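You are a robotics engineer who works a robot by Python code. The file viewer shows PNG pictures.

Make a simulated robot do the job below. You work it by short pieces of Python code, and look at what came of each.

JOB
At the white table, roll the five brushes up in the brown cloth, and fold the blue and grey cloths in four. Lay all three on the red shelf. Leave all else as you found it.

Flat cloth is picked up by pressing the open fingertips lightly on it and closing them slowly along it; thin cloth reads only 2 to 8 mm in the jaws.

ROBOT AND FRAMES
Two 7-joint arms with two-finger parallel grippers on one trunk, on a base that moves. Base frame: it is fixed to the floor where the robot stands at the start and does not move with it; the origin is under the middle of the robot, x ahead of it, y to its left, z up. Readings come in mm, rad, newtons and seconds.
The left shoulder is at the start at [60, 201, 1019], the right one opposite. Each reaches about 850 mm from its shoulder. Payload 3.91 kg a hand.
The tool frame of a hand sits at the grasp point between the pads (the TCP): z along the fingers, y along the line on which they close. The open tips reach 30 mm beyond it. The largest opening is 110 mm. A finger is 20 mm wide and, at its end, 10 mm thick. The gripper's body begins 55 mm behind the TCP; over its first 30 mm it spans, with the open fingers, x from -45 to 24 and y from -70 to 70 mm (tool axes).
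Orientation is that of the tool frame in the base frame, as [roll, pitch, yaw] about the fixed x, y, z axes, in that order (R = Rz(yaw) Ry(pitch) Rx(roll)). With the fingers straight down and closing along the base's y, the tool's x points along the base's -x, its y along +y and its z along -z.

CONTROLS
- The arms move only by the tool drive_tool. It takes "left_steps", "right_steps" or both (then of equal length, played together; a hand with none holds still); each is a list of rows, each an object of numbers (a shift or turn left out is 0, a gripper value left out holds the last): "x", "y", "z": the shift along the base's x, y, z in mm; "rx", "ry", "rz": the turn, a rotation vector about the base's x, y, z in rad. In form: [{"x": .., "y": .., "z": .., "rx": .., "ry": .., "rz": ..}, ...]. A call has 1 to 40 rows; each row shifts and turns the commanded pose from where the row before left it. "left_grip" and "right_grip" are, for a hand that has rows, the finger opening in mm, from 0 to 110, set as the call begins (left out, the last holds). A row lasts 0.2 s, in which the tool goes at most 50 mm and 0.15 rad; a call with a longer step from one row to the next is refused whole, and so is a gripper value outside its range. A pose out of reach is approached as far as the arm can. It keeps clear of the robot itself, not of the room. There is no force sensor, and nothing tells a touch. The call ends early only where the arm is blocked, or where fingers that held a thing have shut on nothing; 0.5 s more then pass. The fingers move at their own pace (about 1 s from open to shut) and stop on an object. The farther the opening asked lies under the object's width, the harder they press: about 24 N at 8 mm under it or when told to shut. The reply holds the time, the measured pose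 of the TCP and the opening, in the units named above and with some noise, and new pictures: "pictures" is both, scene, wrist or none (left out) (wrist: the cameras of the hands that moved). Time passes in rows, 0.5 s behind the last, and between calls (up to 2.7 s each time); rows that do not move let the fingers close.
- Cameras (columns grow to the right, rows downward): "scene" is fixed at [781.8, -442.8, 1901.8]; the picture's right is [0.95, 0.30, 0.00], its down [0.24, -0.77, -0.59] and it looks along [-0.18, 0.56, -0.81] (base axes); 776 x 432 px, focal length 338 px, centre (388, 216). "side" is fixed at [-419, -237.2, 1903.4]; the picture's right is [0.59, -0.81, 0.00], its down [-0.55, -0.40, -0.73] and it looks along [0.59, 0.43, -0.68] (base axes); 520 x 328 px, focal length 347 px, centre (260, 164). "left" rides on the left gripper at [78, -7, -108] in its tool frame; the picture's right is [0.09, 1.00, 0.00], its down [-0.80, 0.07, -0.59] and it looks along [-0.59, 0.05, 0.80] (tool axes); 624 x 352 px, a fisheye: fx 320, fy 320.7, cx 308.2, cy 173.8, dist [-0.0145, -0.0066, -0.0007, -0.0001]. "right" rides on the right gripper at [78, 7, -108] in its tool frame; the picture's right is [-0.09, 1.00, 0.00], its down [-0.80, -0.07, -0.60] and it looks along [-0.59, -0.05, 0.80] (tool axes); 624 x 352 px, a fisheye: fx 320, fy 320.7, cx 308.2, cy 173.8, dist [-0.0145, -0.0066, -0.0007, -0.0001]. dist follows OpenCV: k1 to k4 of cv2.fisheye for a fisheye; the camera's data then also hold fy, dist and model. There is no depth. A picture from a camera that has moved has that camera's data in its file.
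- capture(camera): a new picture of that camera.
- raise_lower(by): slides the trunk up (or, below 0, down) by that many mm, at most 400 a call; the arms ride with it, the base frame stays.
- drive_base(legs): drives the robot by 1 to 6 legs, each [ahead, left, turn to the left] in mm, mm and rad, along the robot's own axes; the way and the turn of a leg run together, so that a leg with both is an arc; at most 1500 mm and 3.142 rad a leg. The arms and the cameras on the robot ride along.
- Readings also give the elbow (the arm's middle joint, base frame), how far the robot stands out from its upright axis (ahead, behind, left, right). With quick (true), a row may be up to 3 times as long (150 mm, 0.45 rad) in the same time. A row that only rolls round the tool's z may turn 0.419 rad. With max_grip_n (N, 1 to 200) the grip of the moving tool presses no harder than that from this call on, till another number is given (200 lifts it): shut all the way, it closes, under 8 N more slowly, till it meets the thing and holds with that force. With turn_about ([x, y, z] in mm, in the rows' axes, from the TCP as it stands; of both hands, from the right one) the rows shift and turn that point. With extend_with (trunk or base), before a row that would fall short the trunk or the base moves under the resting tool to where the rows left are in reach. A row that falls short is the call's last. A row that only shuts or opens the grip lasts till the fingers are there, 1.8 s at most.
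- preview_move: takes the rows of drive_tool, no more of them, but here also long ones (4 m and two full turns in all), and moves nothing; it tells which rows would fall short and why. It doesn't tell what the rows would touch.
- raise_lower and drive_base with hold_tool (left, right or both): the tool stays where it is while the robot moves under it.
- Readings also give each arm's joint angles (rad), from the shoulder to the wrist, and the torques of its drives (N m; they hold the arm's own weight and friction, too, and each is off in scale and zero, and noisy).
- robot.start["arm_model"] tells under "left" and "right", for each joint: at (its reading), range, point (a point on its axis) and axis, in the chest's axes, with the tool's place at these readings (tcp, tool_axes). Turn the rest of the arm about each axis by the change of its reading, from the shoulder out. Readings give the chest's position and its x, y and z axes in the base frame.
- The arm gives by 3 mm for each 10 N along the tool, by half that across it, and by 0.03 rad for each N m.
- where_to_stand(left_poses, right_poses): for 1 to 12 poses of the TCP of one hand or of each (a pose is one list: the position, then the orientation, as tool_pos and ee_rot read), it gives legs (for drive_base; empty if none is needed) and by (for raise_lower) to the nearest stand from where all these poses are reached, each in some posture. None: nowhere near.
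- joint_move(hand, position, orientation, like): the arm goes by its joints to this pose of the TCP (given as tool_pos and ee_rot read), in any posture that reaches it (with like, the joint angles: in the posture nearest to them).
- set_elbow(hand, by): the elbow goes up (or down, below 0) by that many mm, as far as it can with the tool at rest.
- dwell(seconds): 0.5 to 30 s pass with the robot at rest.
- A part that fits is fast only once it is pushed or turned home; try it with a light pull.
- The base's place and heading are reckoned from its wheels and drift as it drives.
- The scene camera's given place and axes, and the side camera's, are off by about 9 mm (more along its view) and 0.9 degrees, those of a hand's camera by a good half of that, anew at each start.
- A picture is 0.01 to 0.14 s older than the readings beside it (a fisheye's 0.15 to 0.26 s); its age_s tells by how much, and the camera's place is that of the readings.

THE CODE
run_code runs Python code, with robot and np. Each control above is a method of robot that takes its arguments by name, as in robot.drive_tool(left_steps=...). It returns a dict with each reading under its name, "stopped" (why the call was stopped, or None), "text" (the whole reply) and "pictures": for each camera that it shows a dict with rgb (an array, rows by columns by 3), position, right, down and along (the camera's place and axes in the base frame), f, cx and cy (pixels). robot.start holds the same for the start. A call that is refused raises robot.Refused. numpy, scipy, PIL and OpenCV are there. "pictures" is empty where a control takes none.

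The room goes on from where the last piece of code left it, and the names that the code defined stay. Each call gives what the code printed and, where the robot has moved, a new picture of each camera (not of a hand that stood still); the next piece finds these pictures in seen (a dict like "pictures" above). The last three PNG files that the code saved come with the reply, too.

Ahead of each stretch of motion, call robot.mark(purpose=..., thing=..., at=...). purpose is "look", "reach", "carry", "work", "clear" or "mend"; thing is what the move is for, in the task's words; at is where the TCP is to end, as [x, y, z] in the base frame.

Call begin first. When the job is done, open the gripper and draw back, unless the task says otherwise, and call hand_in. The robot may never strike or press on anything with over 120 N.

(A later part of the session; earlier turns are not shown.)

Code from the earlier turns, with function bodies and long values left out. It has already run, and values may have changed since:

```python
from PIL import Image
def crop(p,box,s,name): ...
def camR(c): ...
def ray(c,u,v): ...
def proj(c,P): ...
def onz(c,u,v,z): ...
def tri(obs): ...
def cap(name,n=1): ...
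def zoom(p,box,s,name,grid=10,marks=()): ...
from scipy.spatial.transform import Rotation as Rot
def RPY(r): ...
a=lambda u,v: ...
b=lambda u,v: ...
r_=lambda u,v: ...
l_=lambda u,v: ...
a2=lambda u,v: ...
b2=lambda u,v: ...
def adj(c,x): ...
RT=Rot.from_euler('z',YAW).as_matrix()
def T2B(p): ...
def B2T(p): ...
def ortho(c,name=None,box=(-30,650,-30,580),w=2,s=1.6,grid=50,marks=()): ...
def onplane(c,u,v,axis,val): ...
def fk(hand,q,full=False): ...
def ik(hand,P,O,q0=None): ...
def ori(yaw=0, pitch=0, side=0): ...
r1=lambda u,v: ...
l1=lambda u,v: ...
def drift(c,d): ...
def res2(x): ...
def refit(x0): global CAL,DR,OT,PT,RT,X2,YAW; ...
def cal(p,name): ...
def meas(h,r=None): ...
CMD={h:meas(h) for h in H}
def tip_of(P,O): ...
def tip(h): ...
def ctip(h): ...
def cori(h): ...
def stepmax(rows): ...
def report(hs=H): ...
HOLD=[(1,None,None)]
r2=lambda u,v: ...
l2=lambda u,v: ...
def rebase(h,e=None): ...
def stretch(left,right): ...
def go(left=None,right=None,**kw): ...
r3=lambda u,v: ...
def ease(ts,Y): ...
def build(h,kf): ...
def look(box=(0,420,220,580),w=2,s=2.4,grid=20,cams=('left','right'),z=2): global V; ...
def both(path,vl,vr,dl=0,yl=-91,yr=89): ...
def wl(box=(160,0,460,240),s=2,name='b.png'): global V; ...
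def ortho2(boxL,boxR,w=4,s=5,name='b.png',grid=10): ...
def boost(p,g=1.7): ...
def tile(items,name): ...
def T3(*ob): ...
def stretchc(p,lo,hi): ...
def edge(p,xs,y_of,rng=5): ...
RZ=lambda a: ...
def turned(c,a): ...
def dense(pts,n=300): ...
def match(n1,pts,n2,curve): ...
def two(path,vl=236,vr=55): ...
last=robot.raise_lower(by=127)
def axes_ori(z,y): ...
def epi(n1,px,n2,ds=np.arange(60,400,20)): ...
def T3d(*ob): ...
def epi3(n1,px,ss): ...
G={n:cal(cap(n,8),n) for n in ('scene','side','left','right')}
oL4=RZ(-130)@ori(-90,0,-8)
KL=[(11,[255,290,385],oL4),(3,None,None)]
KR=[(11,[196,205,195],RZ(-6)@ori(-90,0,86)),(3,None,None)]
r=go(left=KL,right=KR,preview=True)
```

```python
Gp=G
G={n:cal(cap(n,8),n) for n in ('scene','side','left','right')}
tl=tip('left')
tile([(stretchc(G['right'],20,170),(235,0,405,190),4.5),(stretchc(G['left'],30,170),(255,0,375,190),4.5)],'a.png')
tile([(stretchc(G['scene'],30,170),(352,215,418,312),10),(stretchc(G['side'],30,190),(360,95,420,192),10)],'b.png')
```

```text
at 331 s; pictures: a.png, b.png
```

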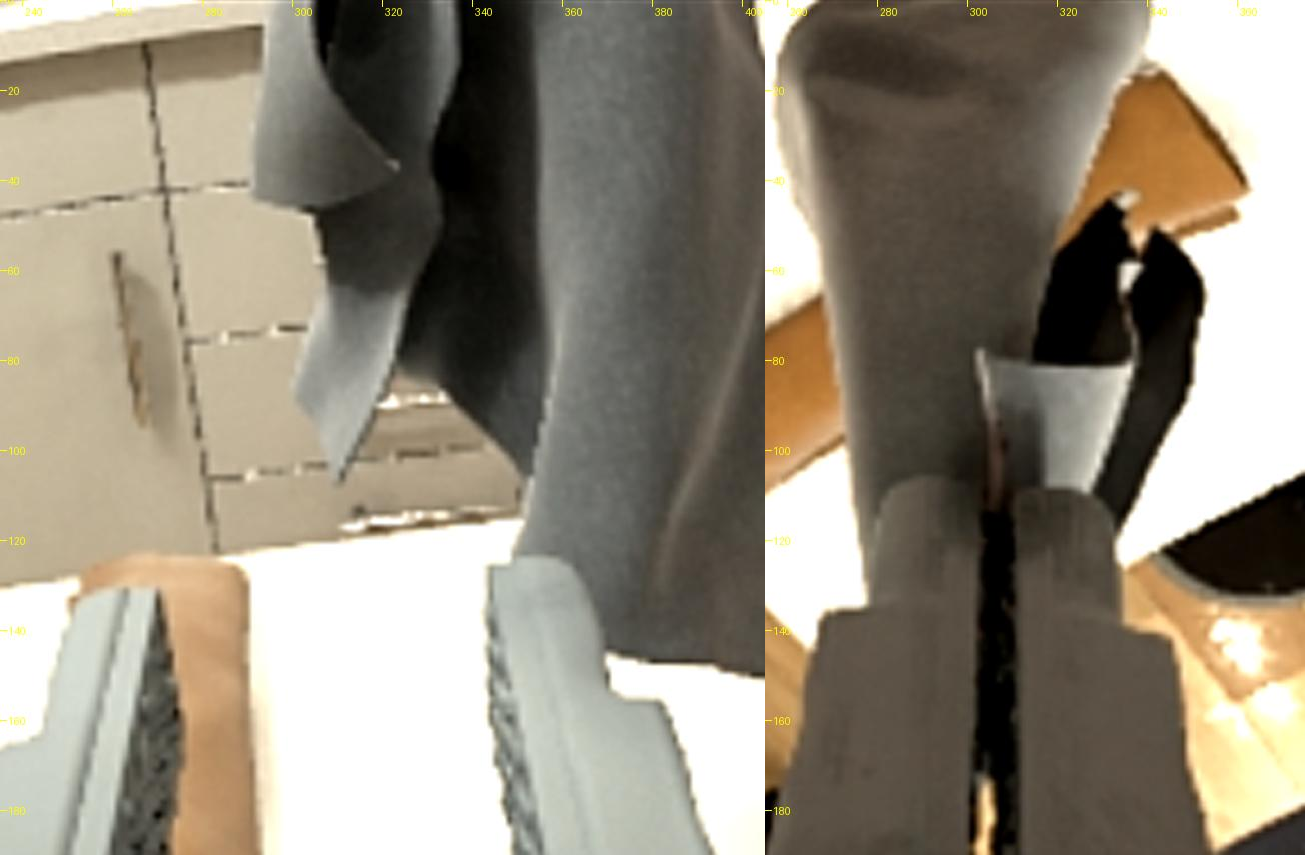

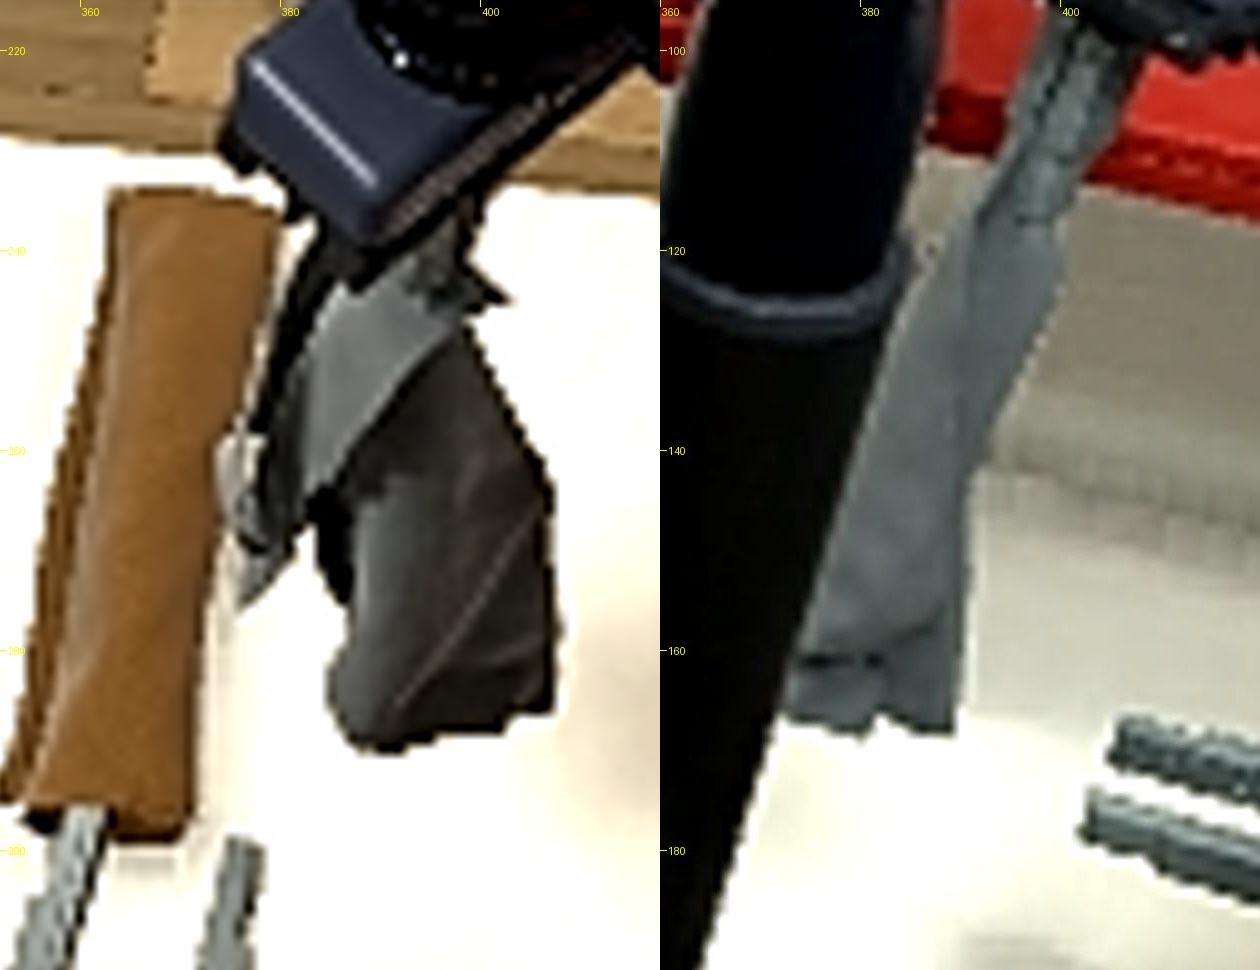

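```python
C2=T3d(('right',310,107),('scene',376,276))
C2b=T3d(('right',310,107),('left',335,43))
T3d(('right',310,107),('side',380,168))
C1=T3d(('right',323,37),('left',341,51))
T3d(('right',333,47),('scene',381,268))
T3d(('right',333,47),('left',335,66))
epi3('right',(300,86),np.arange(230,300,10))
epi3('right',(322,78),np.arange(220,290,10))
epi3('right',(357,100),np.arange(180,270,10))
Ot=RT.T@meas('right')[1]
print((C2-tip('right'))@Ot,(C2b-tip('right'))@Ot,(C1-tip('right'))@Ot)
```

```text
(('right', 310, 107), ('scene', 376, 276)) [203.79 284.5  171.47] [0.2, 0.2]
     dist 219
(('right', 310, 107), ('left', 335, 43)) [205.69 289.14 168.22] [1.4, 1.4]
     dist 222
(('right', 310, 107), ('side', 380, 168)) [205.43 287.72 171.42] [2.0, 2.0]
     dist 219
(('right', 323, 37), ('left', 341, 51)) [216.95 279.28 225.82] [0.4, 0.4]
     dist 164
(('right', 333, 47), ('scene', 381, 268)) [221.57 289.93 215.55] [3.1, 3.1]
     dist 172
(('right', 333, 47), ('left', 335, 66)) [215.31 290.02 220.05] [10.3, 10.3]
     dist 169
right (300, 86)
    [198. 282. 191.] {'scene': [374, 274], 'side': [382, 166], 'left': [346, 54]} 202
    [199. 291. 187.] {'scene': [375, 272], 'side': [380, 166], 'left': [338, 56]} 206
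    [199. 301. 182.] {'scene': [375, 269], 'side': [377, 167], 'left': [331, 59]} 210
    [200. 310. 178.] {'scene': [376, 267], 'side': [374, 167], 'left': [324, 61]} 215
    [200. 319. 174.] {'scene': [376, 265], 'side': [372, 167], 'left': [317, 63]} 220
    [200. 328. 170.] {'scene': [377, 263], 'side': [369, 167], 'left': [310, 65]} 225
    [201. 337. 166.] {'scene': [377, 261], 'side': [367, 167], 'left': [303, 68]} 230
right (322, 78)
    [213. 274. 199.] {'scene': [379, 276], 'side': [386, 163], 'left': [346, 41]} 191
    [214. 283. 195.] {'scene': [379, 274], 'side': [383, 163], 'left': [338, 44]} 195
    [215. 292. 191.] {'scene': [380, 271], 'side': [381, 163], 'left': [329, 46]} 198
    [217. 301. 187.] {'scene': [381, 269], 'side': [378, 163], 'left': [322, 48]} 202
    [218. 310. 183.] {'scene': [382, 267], 'side': [375, 163], 'left': [314, 50]} 206
    [219. 319. 179.] {'scene': [382, 265], 'side': [373, 163], 'left': [307, 53]} 211
    [220. 328. 175.] {'scene': [383, 263], 'side': [370, 162], 'left': [299, 55]} 216
right (357, 100)
    [226. 228. 202.] {'scene': [381, 290], 'side': [399, 164], 'left': [378, 11]} 194
    [228. 237. 198.] {'scene': [382, 288], 'side': [397, 163], 'left': [369, 12]} 196
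    [230. 245. 193.] {'scene': [383, 286], 'side': [394, 163], 'left': [360, 13]} 198
    [233. 254. 189.] {'scene': [384, 284], 'side': [391, 163], 'left': [351, 14]} 200
    [235. 263. 184.] {'scene': [385, 282], 'side': [389, 163], 'left': [342, 16]} 203
    [237. 271. 180.] {'scene': [387, 280], 'side': [386, 163], 'left': [334, 17]} 207
    [239. 280. 175.] {'scene': [388, 278], 'side': [384, 163], 'left': [326, 19]} 210
    [241. 289. 170.] {'scene': [389, 276], 'side': [382, 163], 'left': [318, 20]} 215
    [243. 297. 166.] {'scene': [390, 274], 'side': [379, 163], 'left': [310, 22]} 219
[-17.26   0.72  81.45] [-20.17   2.16  86.46] [36.77 14.1  73.92]
at 331 s; pictures: none, as the robot has not moved
```

```python
oR5=axes_ori([0.0,1,-0.04],[0.99,0,-0.14]); print(np.round(oR5,2)); print(np.round(RT.T@CMD['right'][1],2))
KR=[(4,[210,258,197],oR5),(5,[210,315,195.5],None)]
r=go(right=KR,preview=True)
if 'every row' in r['text']:
    go(right=KR,rg=29,mark=('reach','grey cloth, second corner'))
    G={n:cal(cap(n,6),n) for n in ('scene','side','left','right')}
    tile([(stretchc(G['right'],20,170),(235,0,405,220),4),(stretchc(G['left'],30,190),(255,0,405,150),4.5)],'a.png')
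```

```text
[[ 0.14  0.99  0.  ]
 [ 0.04 -0.01  1.  ]
 [ 0.99 -0.14 -0.04]]
[[ 0.01  0.99  0.1 ]
 [ 0.07 -0.1   0.99]
 [ 1.    0.   -0.07]]
{'right': (np.float64(18.4), np.float64(0.059))} 9
every row is in reach
t 332.9 stopped None
  right tip [209.15 314.94 194.59] err [-0.83 -0.05 -0.77] rot err [-0.26  0.15  0.03] w 28.9
at 333 s; pictures: scene, right, side, a.png
```

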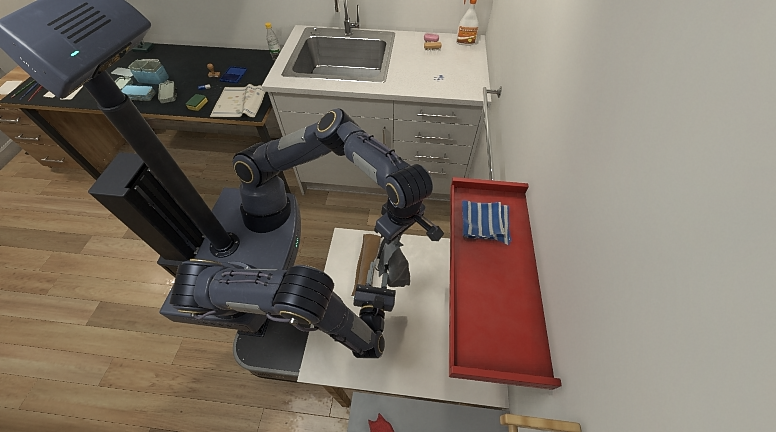

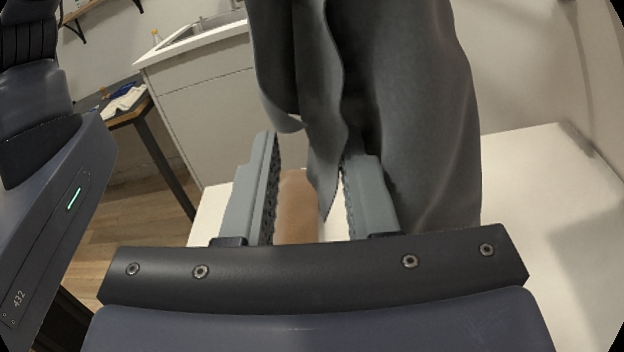

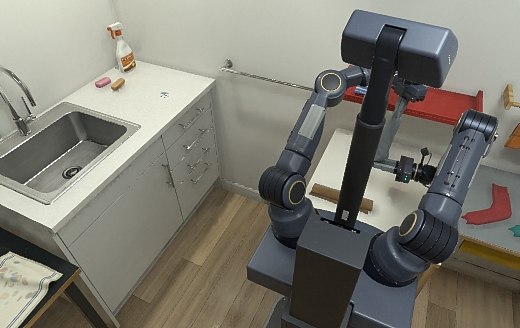

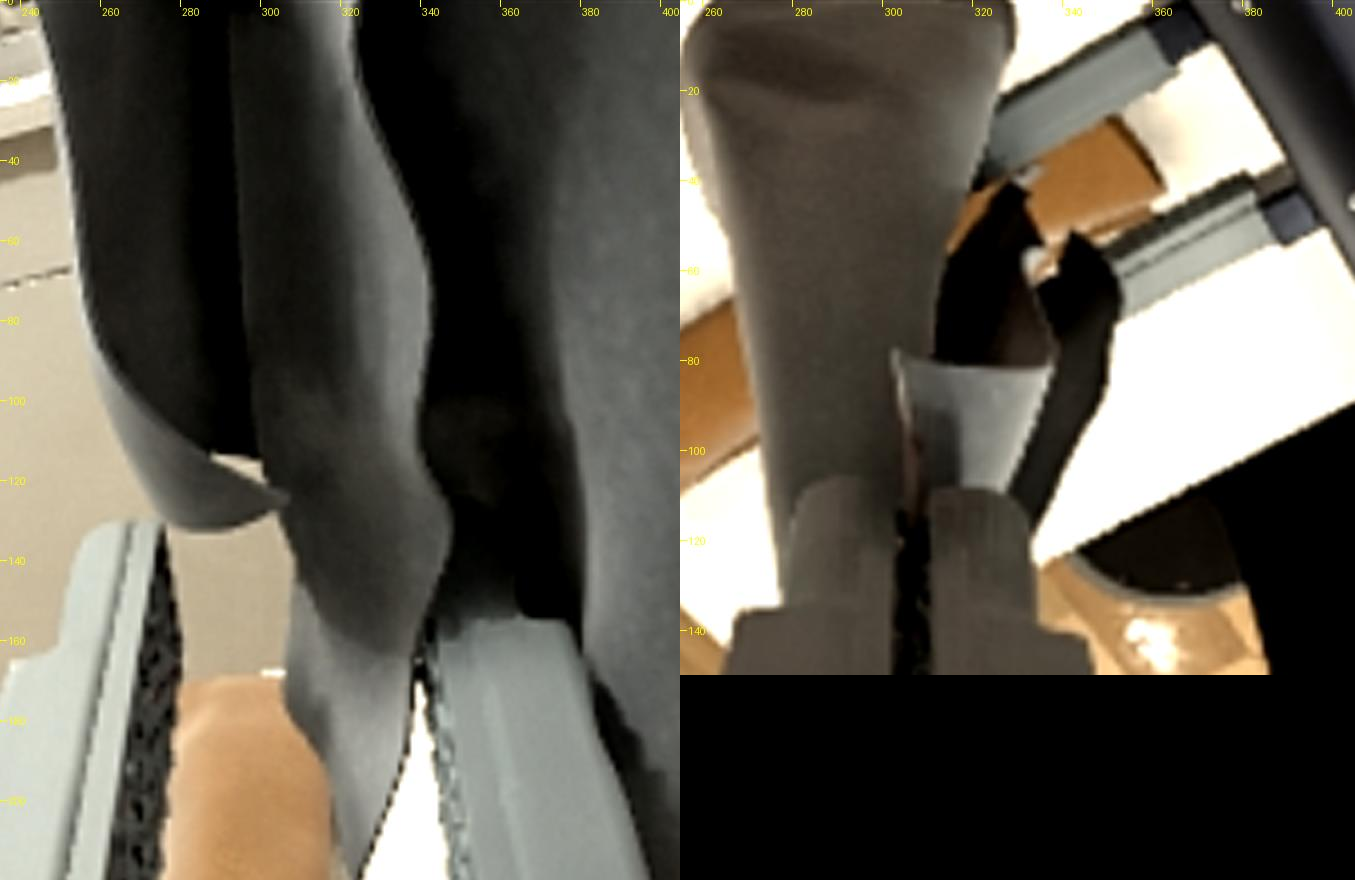

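```python
go(right=[(3,[213,315,195],None),(3,None,None)],rg=0,max_grip_n=20,mark=('reach','grey cloth, second corner'))
G={n:cal(cap(n,6),n) for n in ('scene','side','left','right')}
tile([(stretchc(G['right'],20,170),(235,0,405,250),3.6),(stretchc(G['left'],30,190),(255,0,405,150),4.5)],'a.png')
```

```text
t 335.7 stopped None
  right tip [212.29 315.44 194.57] err [-0.67  0.44 -0.37] rot err [-0.12 -0.1   0.08] w 1.8
at 336 s; pictures: scene, right, side, a.png
```

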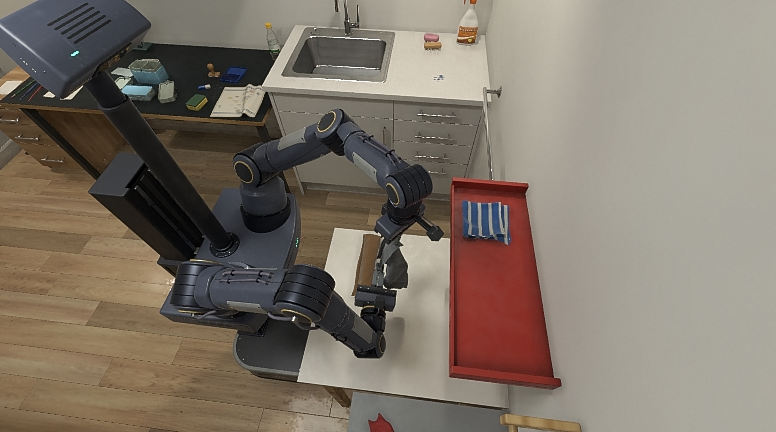

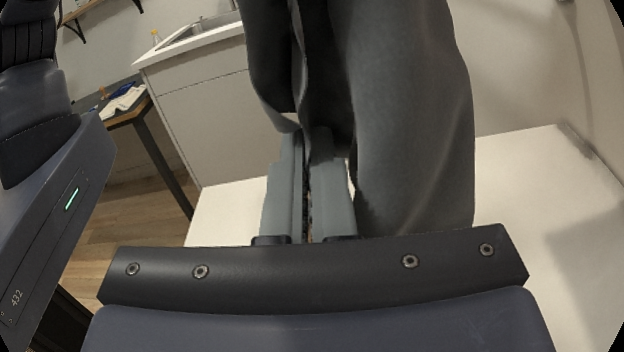

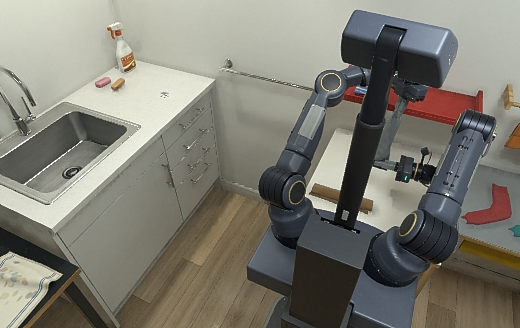

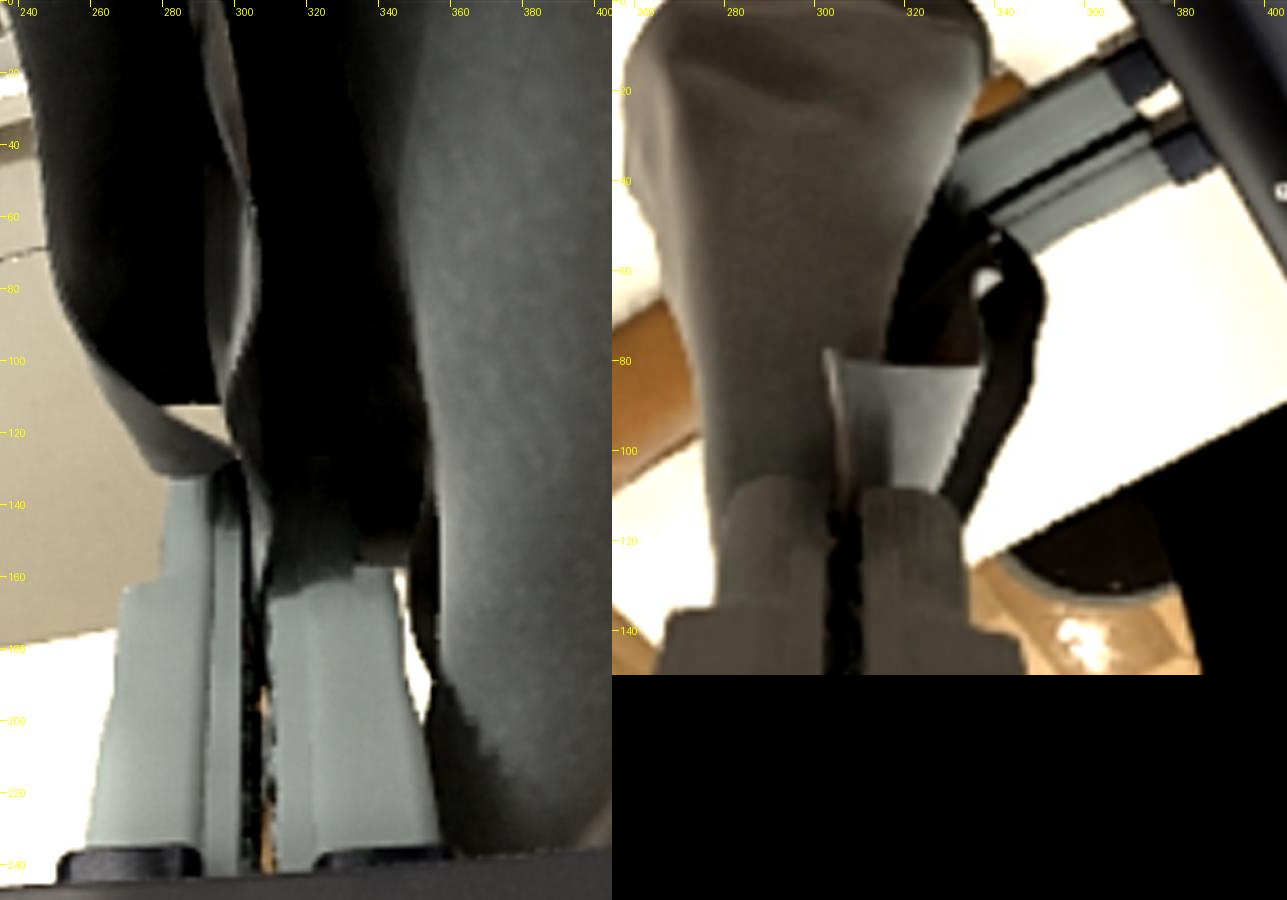

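```python
from scipy.spatial.transform import Slerp
L0=ctip('left'); R0=ctip('right'); oL0=RT.T@CMD['left'][1]; oR0=RT.T@CMD['right'][1]
oLs=ori(90,0,-55); oRs=ori(-90,0,6)
SL=Slerp([0,1],Rot.from_matrix([oL0,oLs])); SR=Slerp([0,1],Rot.from_matrix([oR0,oRs]))
L1=np.array([170,234,305.]); d0=R0-L0
KL=[];KR=[]
for n,s in [(4,.18),(3,.42),(3,.7),(4,1.)]:
    ph=np.radians(-7.5+(88+7.5)*s); Ln=190-5*min(1,2*s); du=d0[0]*(1-s); Lh=np.sqrt(Ln**2-du**2)
    Lp=L0+(L1-L0)*np.array([s,s,s*s]); Rp=Lp+np.array([du,-Lh*np.sin(ph),-Lh*np.cos(ph)])
    KL.append((n,Lp,SL(s).as_matrix())); KR.append((n,Rp,SR(s).as_matrix())); print(np.round(Lp),np.round(Rp))
def two2(path,vl=234,vr=49):
    KL=[(n,[u,vl,w+6],ori(90,p*0.5,-55)) for n,u,w,p in path]
    KR=[(n,[u,vr,w],ori(-90,p,6)) for n,u,w,p in path]
    return KL,KR
A=[(6,72,248,6)]; B=[(3,100,224,4),(3,144,197,0),(4,218,127,-4),(4,277,54,-6),(3,318,15,-8)]
a,b=two2(A+B)
r=go(left=KL+a[:1],right=KR+b[:1],preview=True)
r=go(left=KL+a[:4],right=KR+b[:4],preview=True)
```

```text
[240. 280. 382.] [205. 249. 200.]
[219. 266. 371.] [195. 167. 216.]
[196. 251. 346.] [183.  92. 252.]
[170. 234. 305.] [170.  49. 299.]
{'left': (np.float64(25.2), np.float64(0.134)), 'right': (np.float64(29.0), np.float64(0.139))} 20
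left hand would fall short: row 11, 12, 13, 14 (row 11: joint 7 at its end (1 is at the shoulder); short by 12.0 mm and 0.122 rad; another posture of the arm reaches the last pose; with extend_with the robot looks for a place from which the rows are in reach)
{'left': (np.float64(34.0), np.float64(0.134)), 'right': (np.float64(34.3), np.float64(0.139))} 30
left hand would fall short: row 11, 12, 13, 14, 27, 28, 29, 30 (row 11: joint 7 at its end (1 is at the shoulder); short by 12.0 mm and 0.122 rad; another posture of the arm reaches the last pose; with extend_with the robot looks for a place from which the rows are in reach)
at 336 s; pictures: scene, side
```

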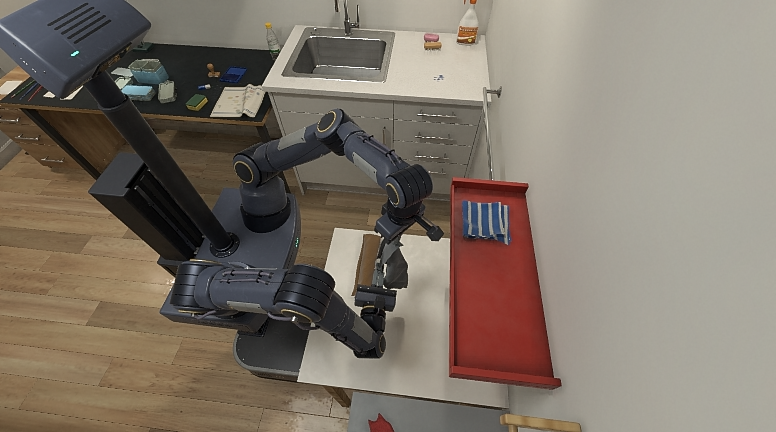

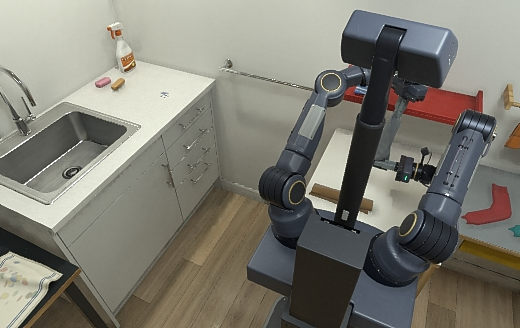

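```python
print(last['left_joint angles'],last['right_joint angles'])
oLs=ori(125,0,-52)
SL=Slerp([0,1],Rot.from_matrix([oL0,oLs]))
KL=[(k[0],k[1],SL(s).as_matrix()) for k,s in zip(KL,(.18,.42,.7,1.))]
def two2(path,vl=234,vr=49):
    KL=[(n,[u,vl,w+6],ori(125,0,sl)) for n,u,w,p,sl in path]
    KR=[(n,[u,vr,w],ori(-90,p,6)) for n,u,w,p,sl in path]
    return KL,KR
A=[(6,72,248,6,-52)]; B=[(3,100,224,4,-52),(3,144,197,0,-52),(4,218,127,-4,-50),(4,277,54,-6,-46),(3,318,15,-8,-43)]
a,b=two2(A+B)
r=go(left=KL+a,right=KR+b,preview=True)
```

```text
[-0.318, 1.077, 0.969, 0.744, -1.0, 1.991, -2.944] [-0.035, 1.093, -0.36, 1.677, 1.414, 1.552, 0.49]
{'left': (np.float64(27.1), np.float64(0.102)), 'right': (np.float64(29.0), np.float64(0.139))} 37
left hand would fall short: row 30, 31, 32, 33, 34, 35, 36 (row 30: joint 7 at its end (1 is at the shoulder); short by 10.0 mm and 0.035 rad; another posture of the arm reaches the last pose; with extend_with the robot looks for a place from which the rows are in reach)
at 336 s; pictures: scene, side
```

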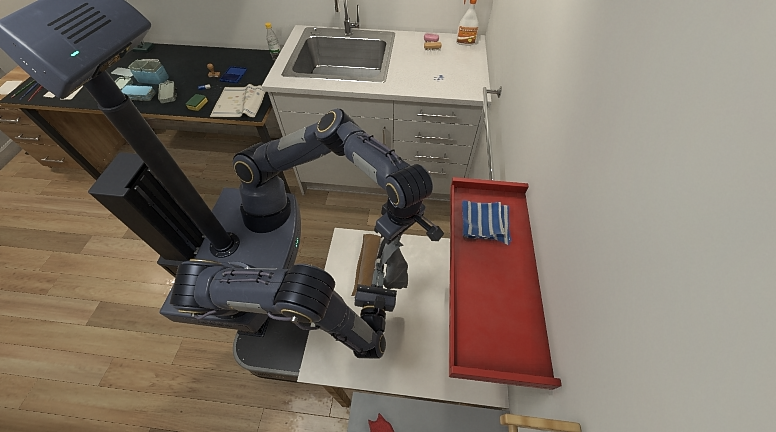

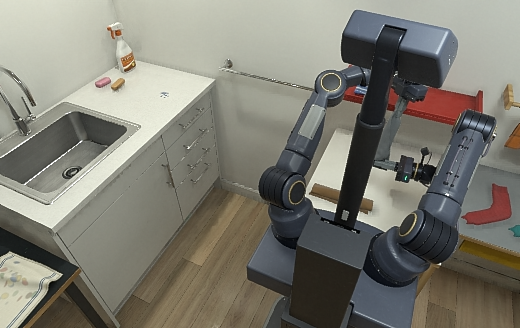

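```python
def lowest(p,o):
    pts=np.array([[x,y,z] for x in(-45,24) for y in(-70,70) for z in(-85,-115)]+[[x,y,-138+dz] for x in(60,100) for y in(-30,25) for dz in(-20,20)])
    W=np.array(p)+pts@o.T; i=np.argmin(W[:,2]); return np.round(W[i])
import io,contextlib
def pv(**k):
    with contextlib.redirect_stdout(io.StringIO()):
        r=go(preview=True,**k)
    return r['text'][:150]
for yaw,sl,hz in [(135,-43,0),(145,-40,0),(155,-35,0),(125,-43,12),(115,-43,22),(135,-35,0),(135,-52,0)]:
    oe=RZ(hz)@ori(yaw,0,sl)
    a2=[(k[0],k[1],Slerp([0,1],Rot.from_matrix([oLs,oe]))(s).as_matrix()) for k,s in zip(a,(0,.1,.4,.75,.95,1))]
    print(yaw,sl,hz,lowest(a2[-1][1],oe),pv(left=KL+a2,right=KR+b))
```

```text
135 -43 0 [336. 351.  28.] left hand would fall short: row 33, 34, 35, 36, 37 (row 33: joint 7 at its end (1 is at the shoulder); short by 16.0 mm and 0.0 rad; another posture o
145 -40 0 [321. 352.  33.] left hand would fall short: row 36, 37 (row 36: joint 7 at its end (1 is at the shoulder); short by 11.0 mm and 0.0 rad; another posture of the arm re
155 -35 0 [307. 350.  43.] every row is in reach
125 -43 12 [325. 352.  31.] left hand would fall short: row 36, 37 (row 36: joint 7 at its end (1 is at the shoulder); short by 13.0 mm and 0.017 rad; another posture of the arm 
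115 -43 22 [318. 352.  35.] every row is in reach
135 -35 0 [336. 349.  44.] left hand would fall short: row 35, 36, 37 (row 35: joint 7 at its end (1 is at the shoulder); short by 24.0 mm and 0.0 rad; another posture of the ar
135 -52 0 [336. 351.   9.] left hand would fall short: row 31, 32, 33, 34, 35, 36, 37 (row 31: joint 7 at its end (1 is at the shoulder); short by 12.0 mm and 0.0 rad; another p
at 336 s; pictures: scene, side
```

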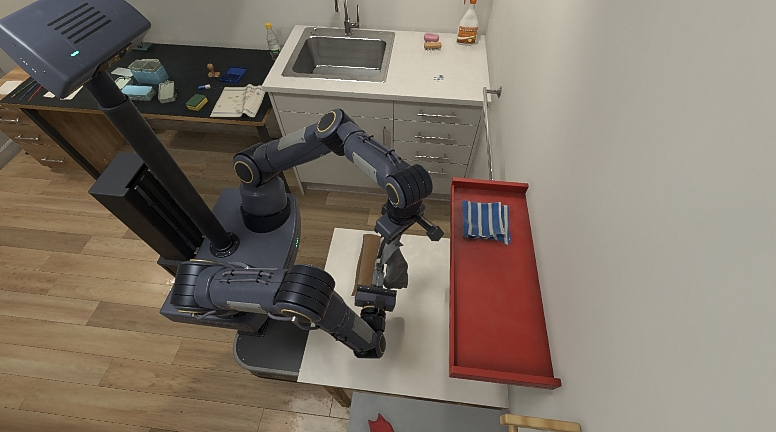

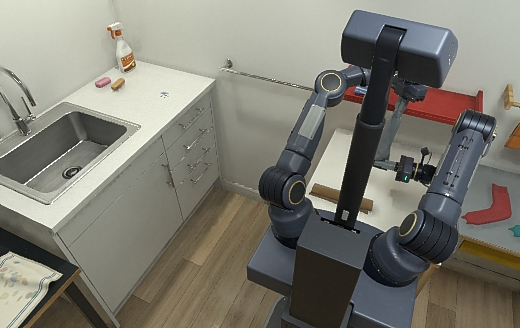

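```python
RV=lambda a: Rot.from_euler('y',-a,degrees=True).as_matrix()
def oLB(rho,hz,beta): return RV(rho)@RZ(hz)@ori(180,0,-beta)
def mk(oh,u0=90):
    SL=Slerp([0,1],Rot.from_matrix([oL0,oh])); L1=np.array([180,234,305.])
    KL=[];KR=[]
    for n,s in [(4,.18),(3,.42),(3,.7),(4,1.)]:
        ph=np.radians(-7.5+(88+7.5)*s); Ln=190-6*min(1,2*s); du=d0[0]*(1-s); Lh=np.sqrt(Ln**2-du**2)
        Lp=L0+(L1-L0)*np.array([s,s,s*s]); Rp=Lp+np.array([du,-Lh*np.sin(ph),-Lh*np.cos(ph)])
        KL.append((n,Lp,SL(s).as_matrix())); KR.append((n,Rp,SR(s).as_matrix()))
    return KL,KR
oe=oLB(0,22,32)
for oh in (oLB(40,12,70),oLB(25,12,62),oLB(25,0,62),oLB(15,10,50)):
    KL,KR=mk(oh); S2=Slerp([0,1],Rot.from_matrix([oh,oe]))
    path=[(5,88,248,6,0),(3,116,224,4,.05),(3,160,197,0,.2),(4,232,127,-4,.55),(4,290,54,-4,.9),(3,330,15,-4,1)]
    a=[(n,[u,234,w+3],S2(s).as_matrix()) for n,u,w,p,s in path]; b=[(n,[u,50,w],ori(-90,p,6)) for n,u,w,p,s in path]
    print(np.round(oh[:,2],2),[lowest(k[1],k[2])[2] for k in a],pv(left=KL+a,right=KR+b))
```

```text
[ 0.37 -0.92 -0.14] [np.float64(181.0), np.float64(161.0), np.float64(146.0), np.float64(113.0), np.float64(80.0), np.float64(53.0)] every row is in reach
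[ 0.36 -0.86 -0.35] [np.float64(203.0), np.float64(183.0), np.float64(167.0), np.float64(127.0), np.float64(84.0), np.float64(53.0)] every row is in reach
[ 0.2  -0.88 -0.43] [np.float64(212.0), np.float64(191.0), np.float64(174.0), np.float64(130.0), np.float64(84.0), np.float64(53.0)] every row is in reach
[ 0.29 -0.75 -0.59] [np.float64(236.0), np.float64(214.0), np.float64(194.0), np.float64(142.0), np.float64(87.0), np.float64(53.0)] every row is in reach
at 336 s; pictures: scene, side
```

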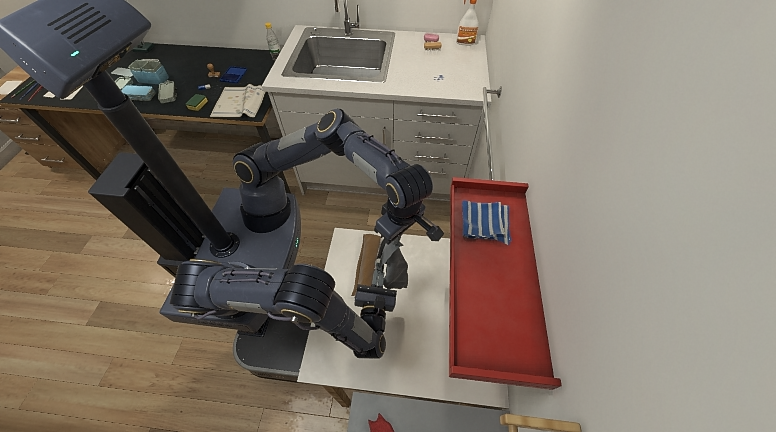

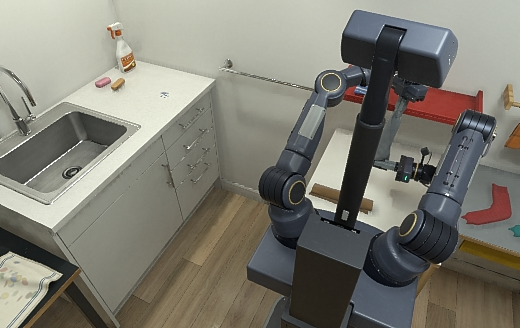

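```python
oh=oLB(45,12,70); KL,KR=mk(oh); S2=Slerp([0,1],Rot.from_matrix([oh,oe]))
a=[(n,[u,234,w+3],S2(s).as_matrix()) for n,u,w,p,s in path]; b=[(n,[u,50,w],ori(-90,p,6)) for n,u,w,p,s in path]
t=pv(left=KL+a,right=KR+b); print(t)
if 'every row' in t:
    go(left=KL+a[:1]+[(2,None,None)],right=KR+b[:1]+[(2,None,None)],mark=('work','grey cloth, spread it out'))
```

```text
every row is in reach
t 341.1 stopped None
  left tip [ 88.53 232.78 249.93] err [ 0.54 -1.22 -0.98] rot err [ 0.2  -0.07 -0.03] w 1.8
  right tip [ 87.85  49.54 248.13] err [-0.09 -0.33  0.15] rot err [-0.27  0.12  0.06] w 1.8
at 341 s; pictures: scene, right, left, side
```

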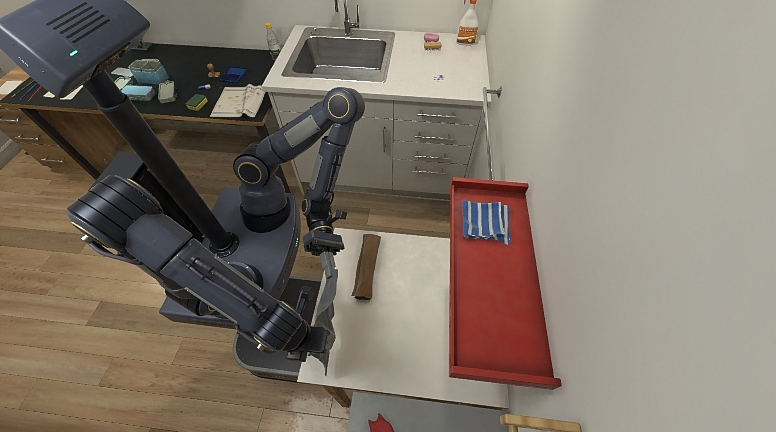

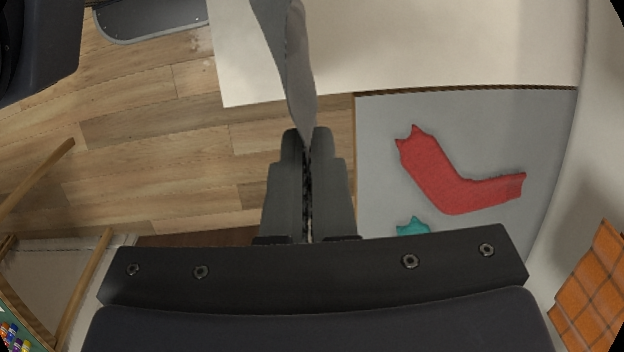

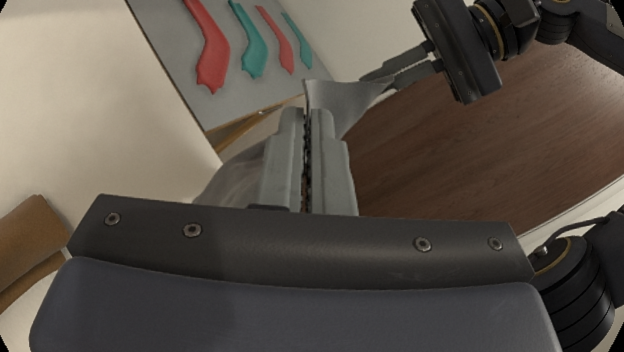

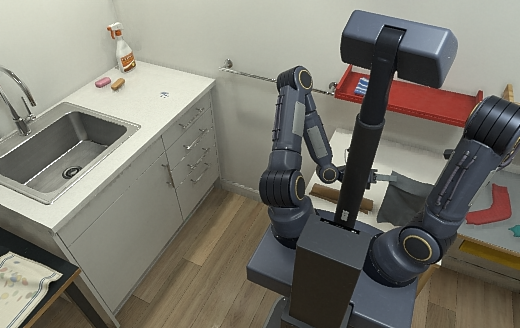

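```python
G={n:cal(cap(n,6),n) for n in ('scene','side','left','right')}
tile([(stretchc(G['scene'],20,200),(290,250,390,380),7),(stretchc(G['side'],20,200),(360,130,470,250),7)],'b.png')
```

```text
at 343 s; pictures: b.png
```

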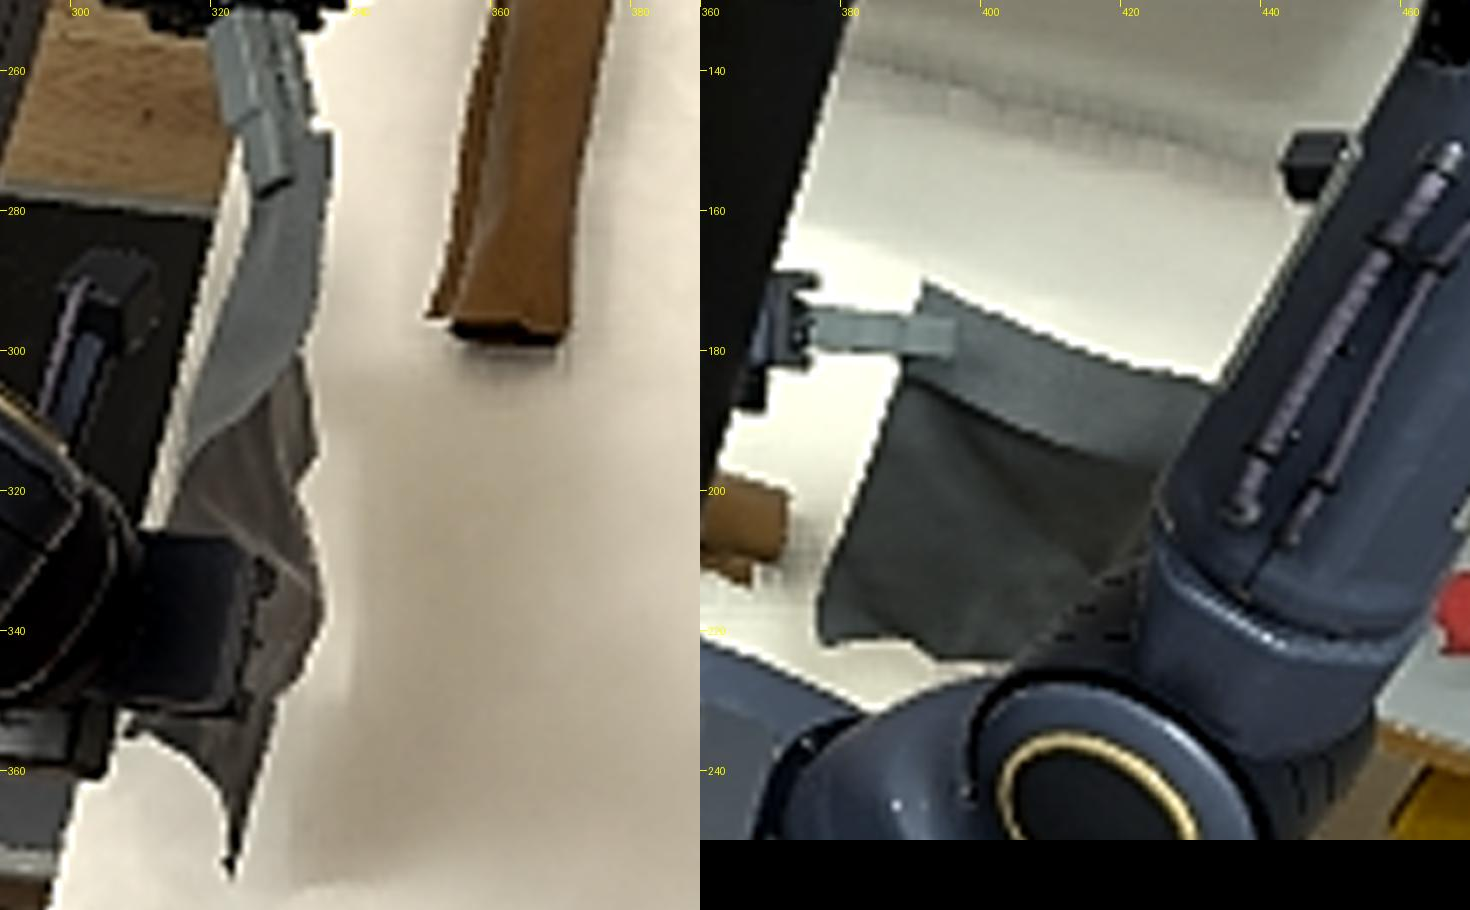

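```python
T3(('side',377.5,221.5),('scene',335.5,314.5))
T3(('side',377.5,221.5),('scene',332,319))
T3(('side',392,170.5),('scene',337.5,269))
T3(('side',395,224),('scene',336,337))
for w in (20,30,40): print(onplane(G['scene'],323,375.5,2,w),onplane(G['scene'],336,337,2,w),onplane(G['scene'],329.5,350,2,w))
tile([(stretchc(G['right'],20,200),(220,0,360,150),5),(stretchc(G['left'],20,160),(180,50,420,220),3.5)],'a.png')
zoom(stretchc(G['scene'],30,170),(305,290,350,380),11,'b.png',5)
```

```text
(('side', 377.5, 221.5), ('scene', 335.5, 314.5)) [ 79.5  223.78   9.36] [16.0, 16.0]
(('side', 377.5, 221.5), ('scene', 332, 319)) [ 73.67 215.81  11.46] [24.7, 24.7]
(('side', 392, 170.5), ('scene', 337.5, 269)) [104.44 249.29 266.46] [0.2, 0.2]
(('side', 395, 224), ('scene', 336, 337)) [ 96.39 156.79   6.98] [19.8, 19.8]
[76.97 20.71 20.  ] [ 92.96 134.1   20.  ] [80.89 93.5  20.  ]
[78.88 19.16 30.  ] [ 94.73 131.51  30.  ] [82.78 91.28 30.  ]
[80.8  17.61 40.  ] [ 96.5  128.92  40.  ] [84.66 89.06 40.  ]
at 343 s; pictures: a.png, b.png
```

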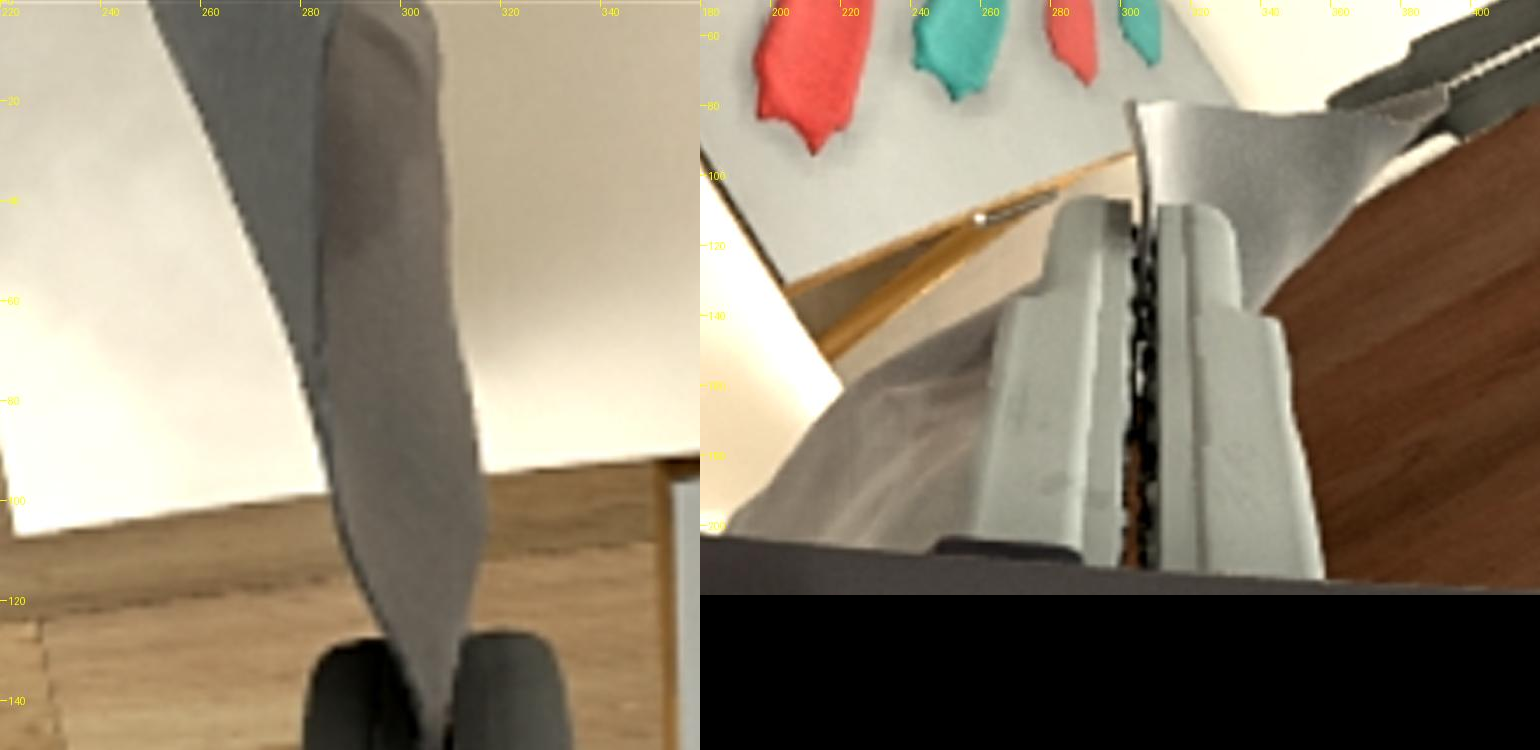

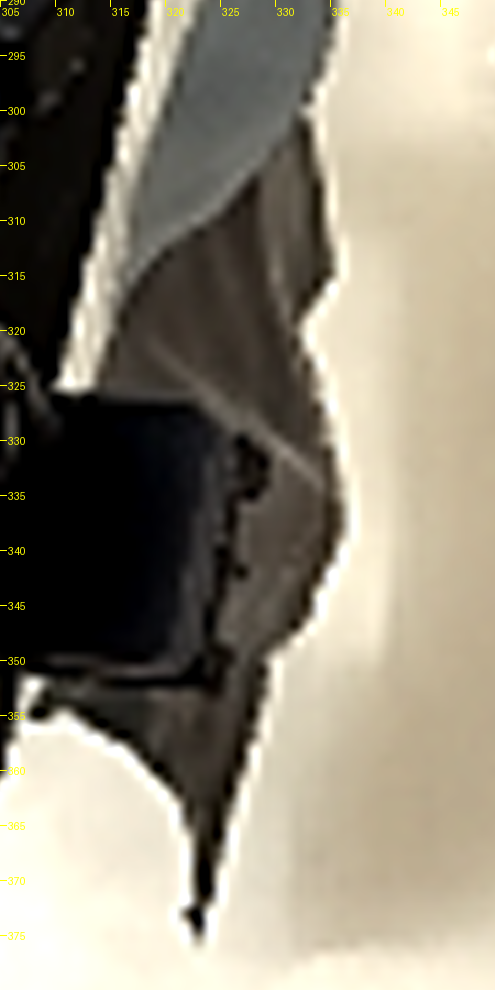

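```python
path=[(3,110,226,4,.05),(4,158,201,0,.2),(4,228,131,-4,.55),(4,285,56,-4,.9),(4,324,14,-6,1)]
a=[(n,[u,238.5,w+2],S2(s).as_matrix()) for n,u,w,p,s in path]; b=[(n,[u,47,w],ori(-90,p,4)) for n,u,w,p,s in path]
t=pv(left=a,right=b); print(t)
if 'every row' in t:
    go(left=a,right=b,mark=('work','grey cloth, lay it flat'))
    G={n:cal(cap(n,6),n) for n in ('scene','side','left','right')}
    ims=[ortho(G[n],None,box=(60,400,-30,310),w=2,s=2.1,grid=50) for n in ('scene','side')]
    o=Image.new('RGB',(ims[0].width*2,ims[0].height)); o.paste(ims[0],(0,0)); o.paste(ims[1],(ims[0].width,0)); o.save('a.png')
```

```text
every row is in reach
t 347.2 stopped None
  left tip [324.19 237.68  15.12] err [ 0.18 -0.77 -0.91] rot err [-0.07 -0.15 -0.25] w 1.8
  right tip [323.4   46.31  13.76] err [-0.54 -0.58 -0.24] rot err [-0.22  0.11 -0.06] w 1.8
at 347 s; pictures: scene, right, left, side, a.png
```

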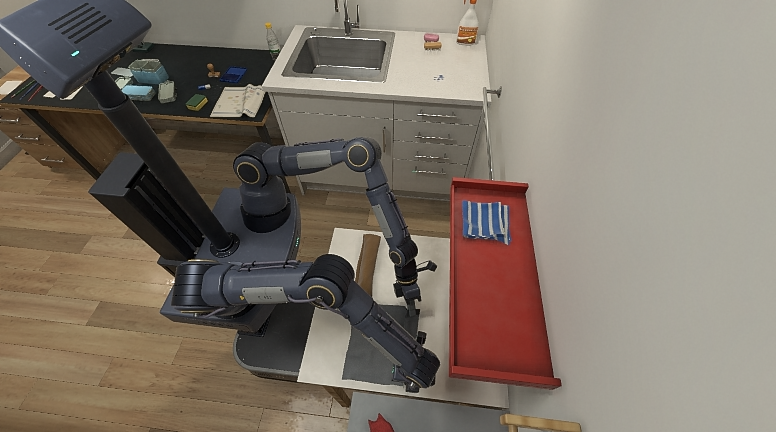

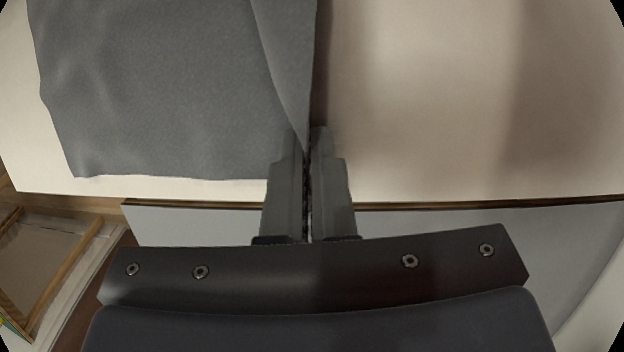

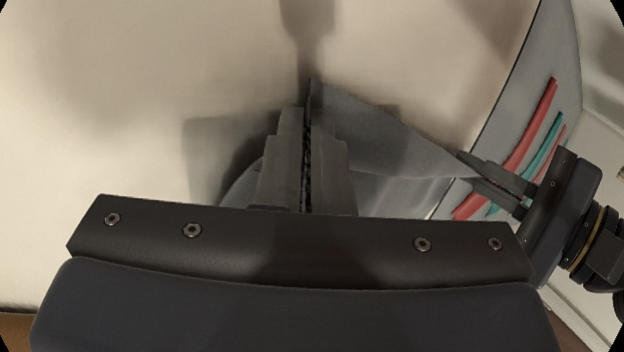

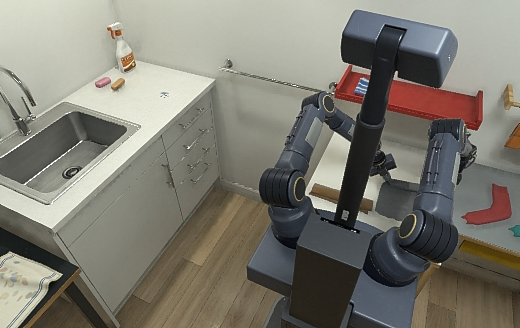

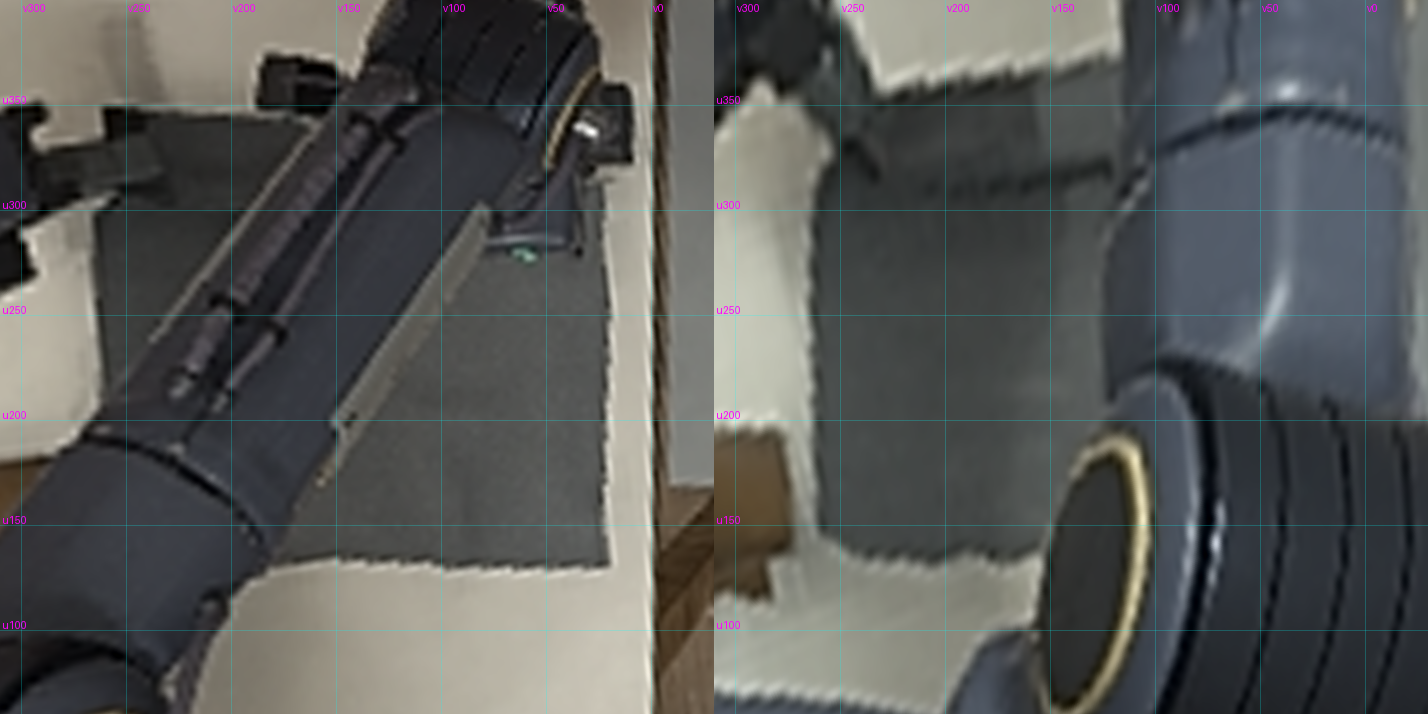

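```python
zL=(RT.T@CMD['left'][1])[:,2]; p0=ctip('left')
KL=[(3,p0-zL*26+[0,-2,4],None),(9,[335,243,52],ori(-90,-4,-10))]
t=pv(left=KL); print(t)
if 'every row' in t:
    go(left=HOLD,lg=16,max_grip_n=200,mark=('clear','grey cloth, left corner'),quiet=True)
    go(left=KL,lg=32,mark=('reach','grey cloth, far left corner'))
    G={n:cal(cap(n,6),n) for n in ('scene','side','left','right')}
    ims=[ortho(G[n],None,box=(100,400,120,310),w=2,s=2.5,grid=50) for n in ('scene','side','left')]
    o=Image.new('RGB',(ims[0].width*3,ims[0].height))
    for i,im in enumerate(ims): o.paste(im,(i*im.width,0))
    o.save('a.png')
```

```text
every row is in reach
t 351.4 stopped None
  left tip [335.11 241.81  50.57] err [ 0.15 -1.14 -1.45] rot err [-0.08  0.1   0.15] w 31.8
at 351 s; pictures: scene, left, side, a.png
```

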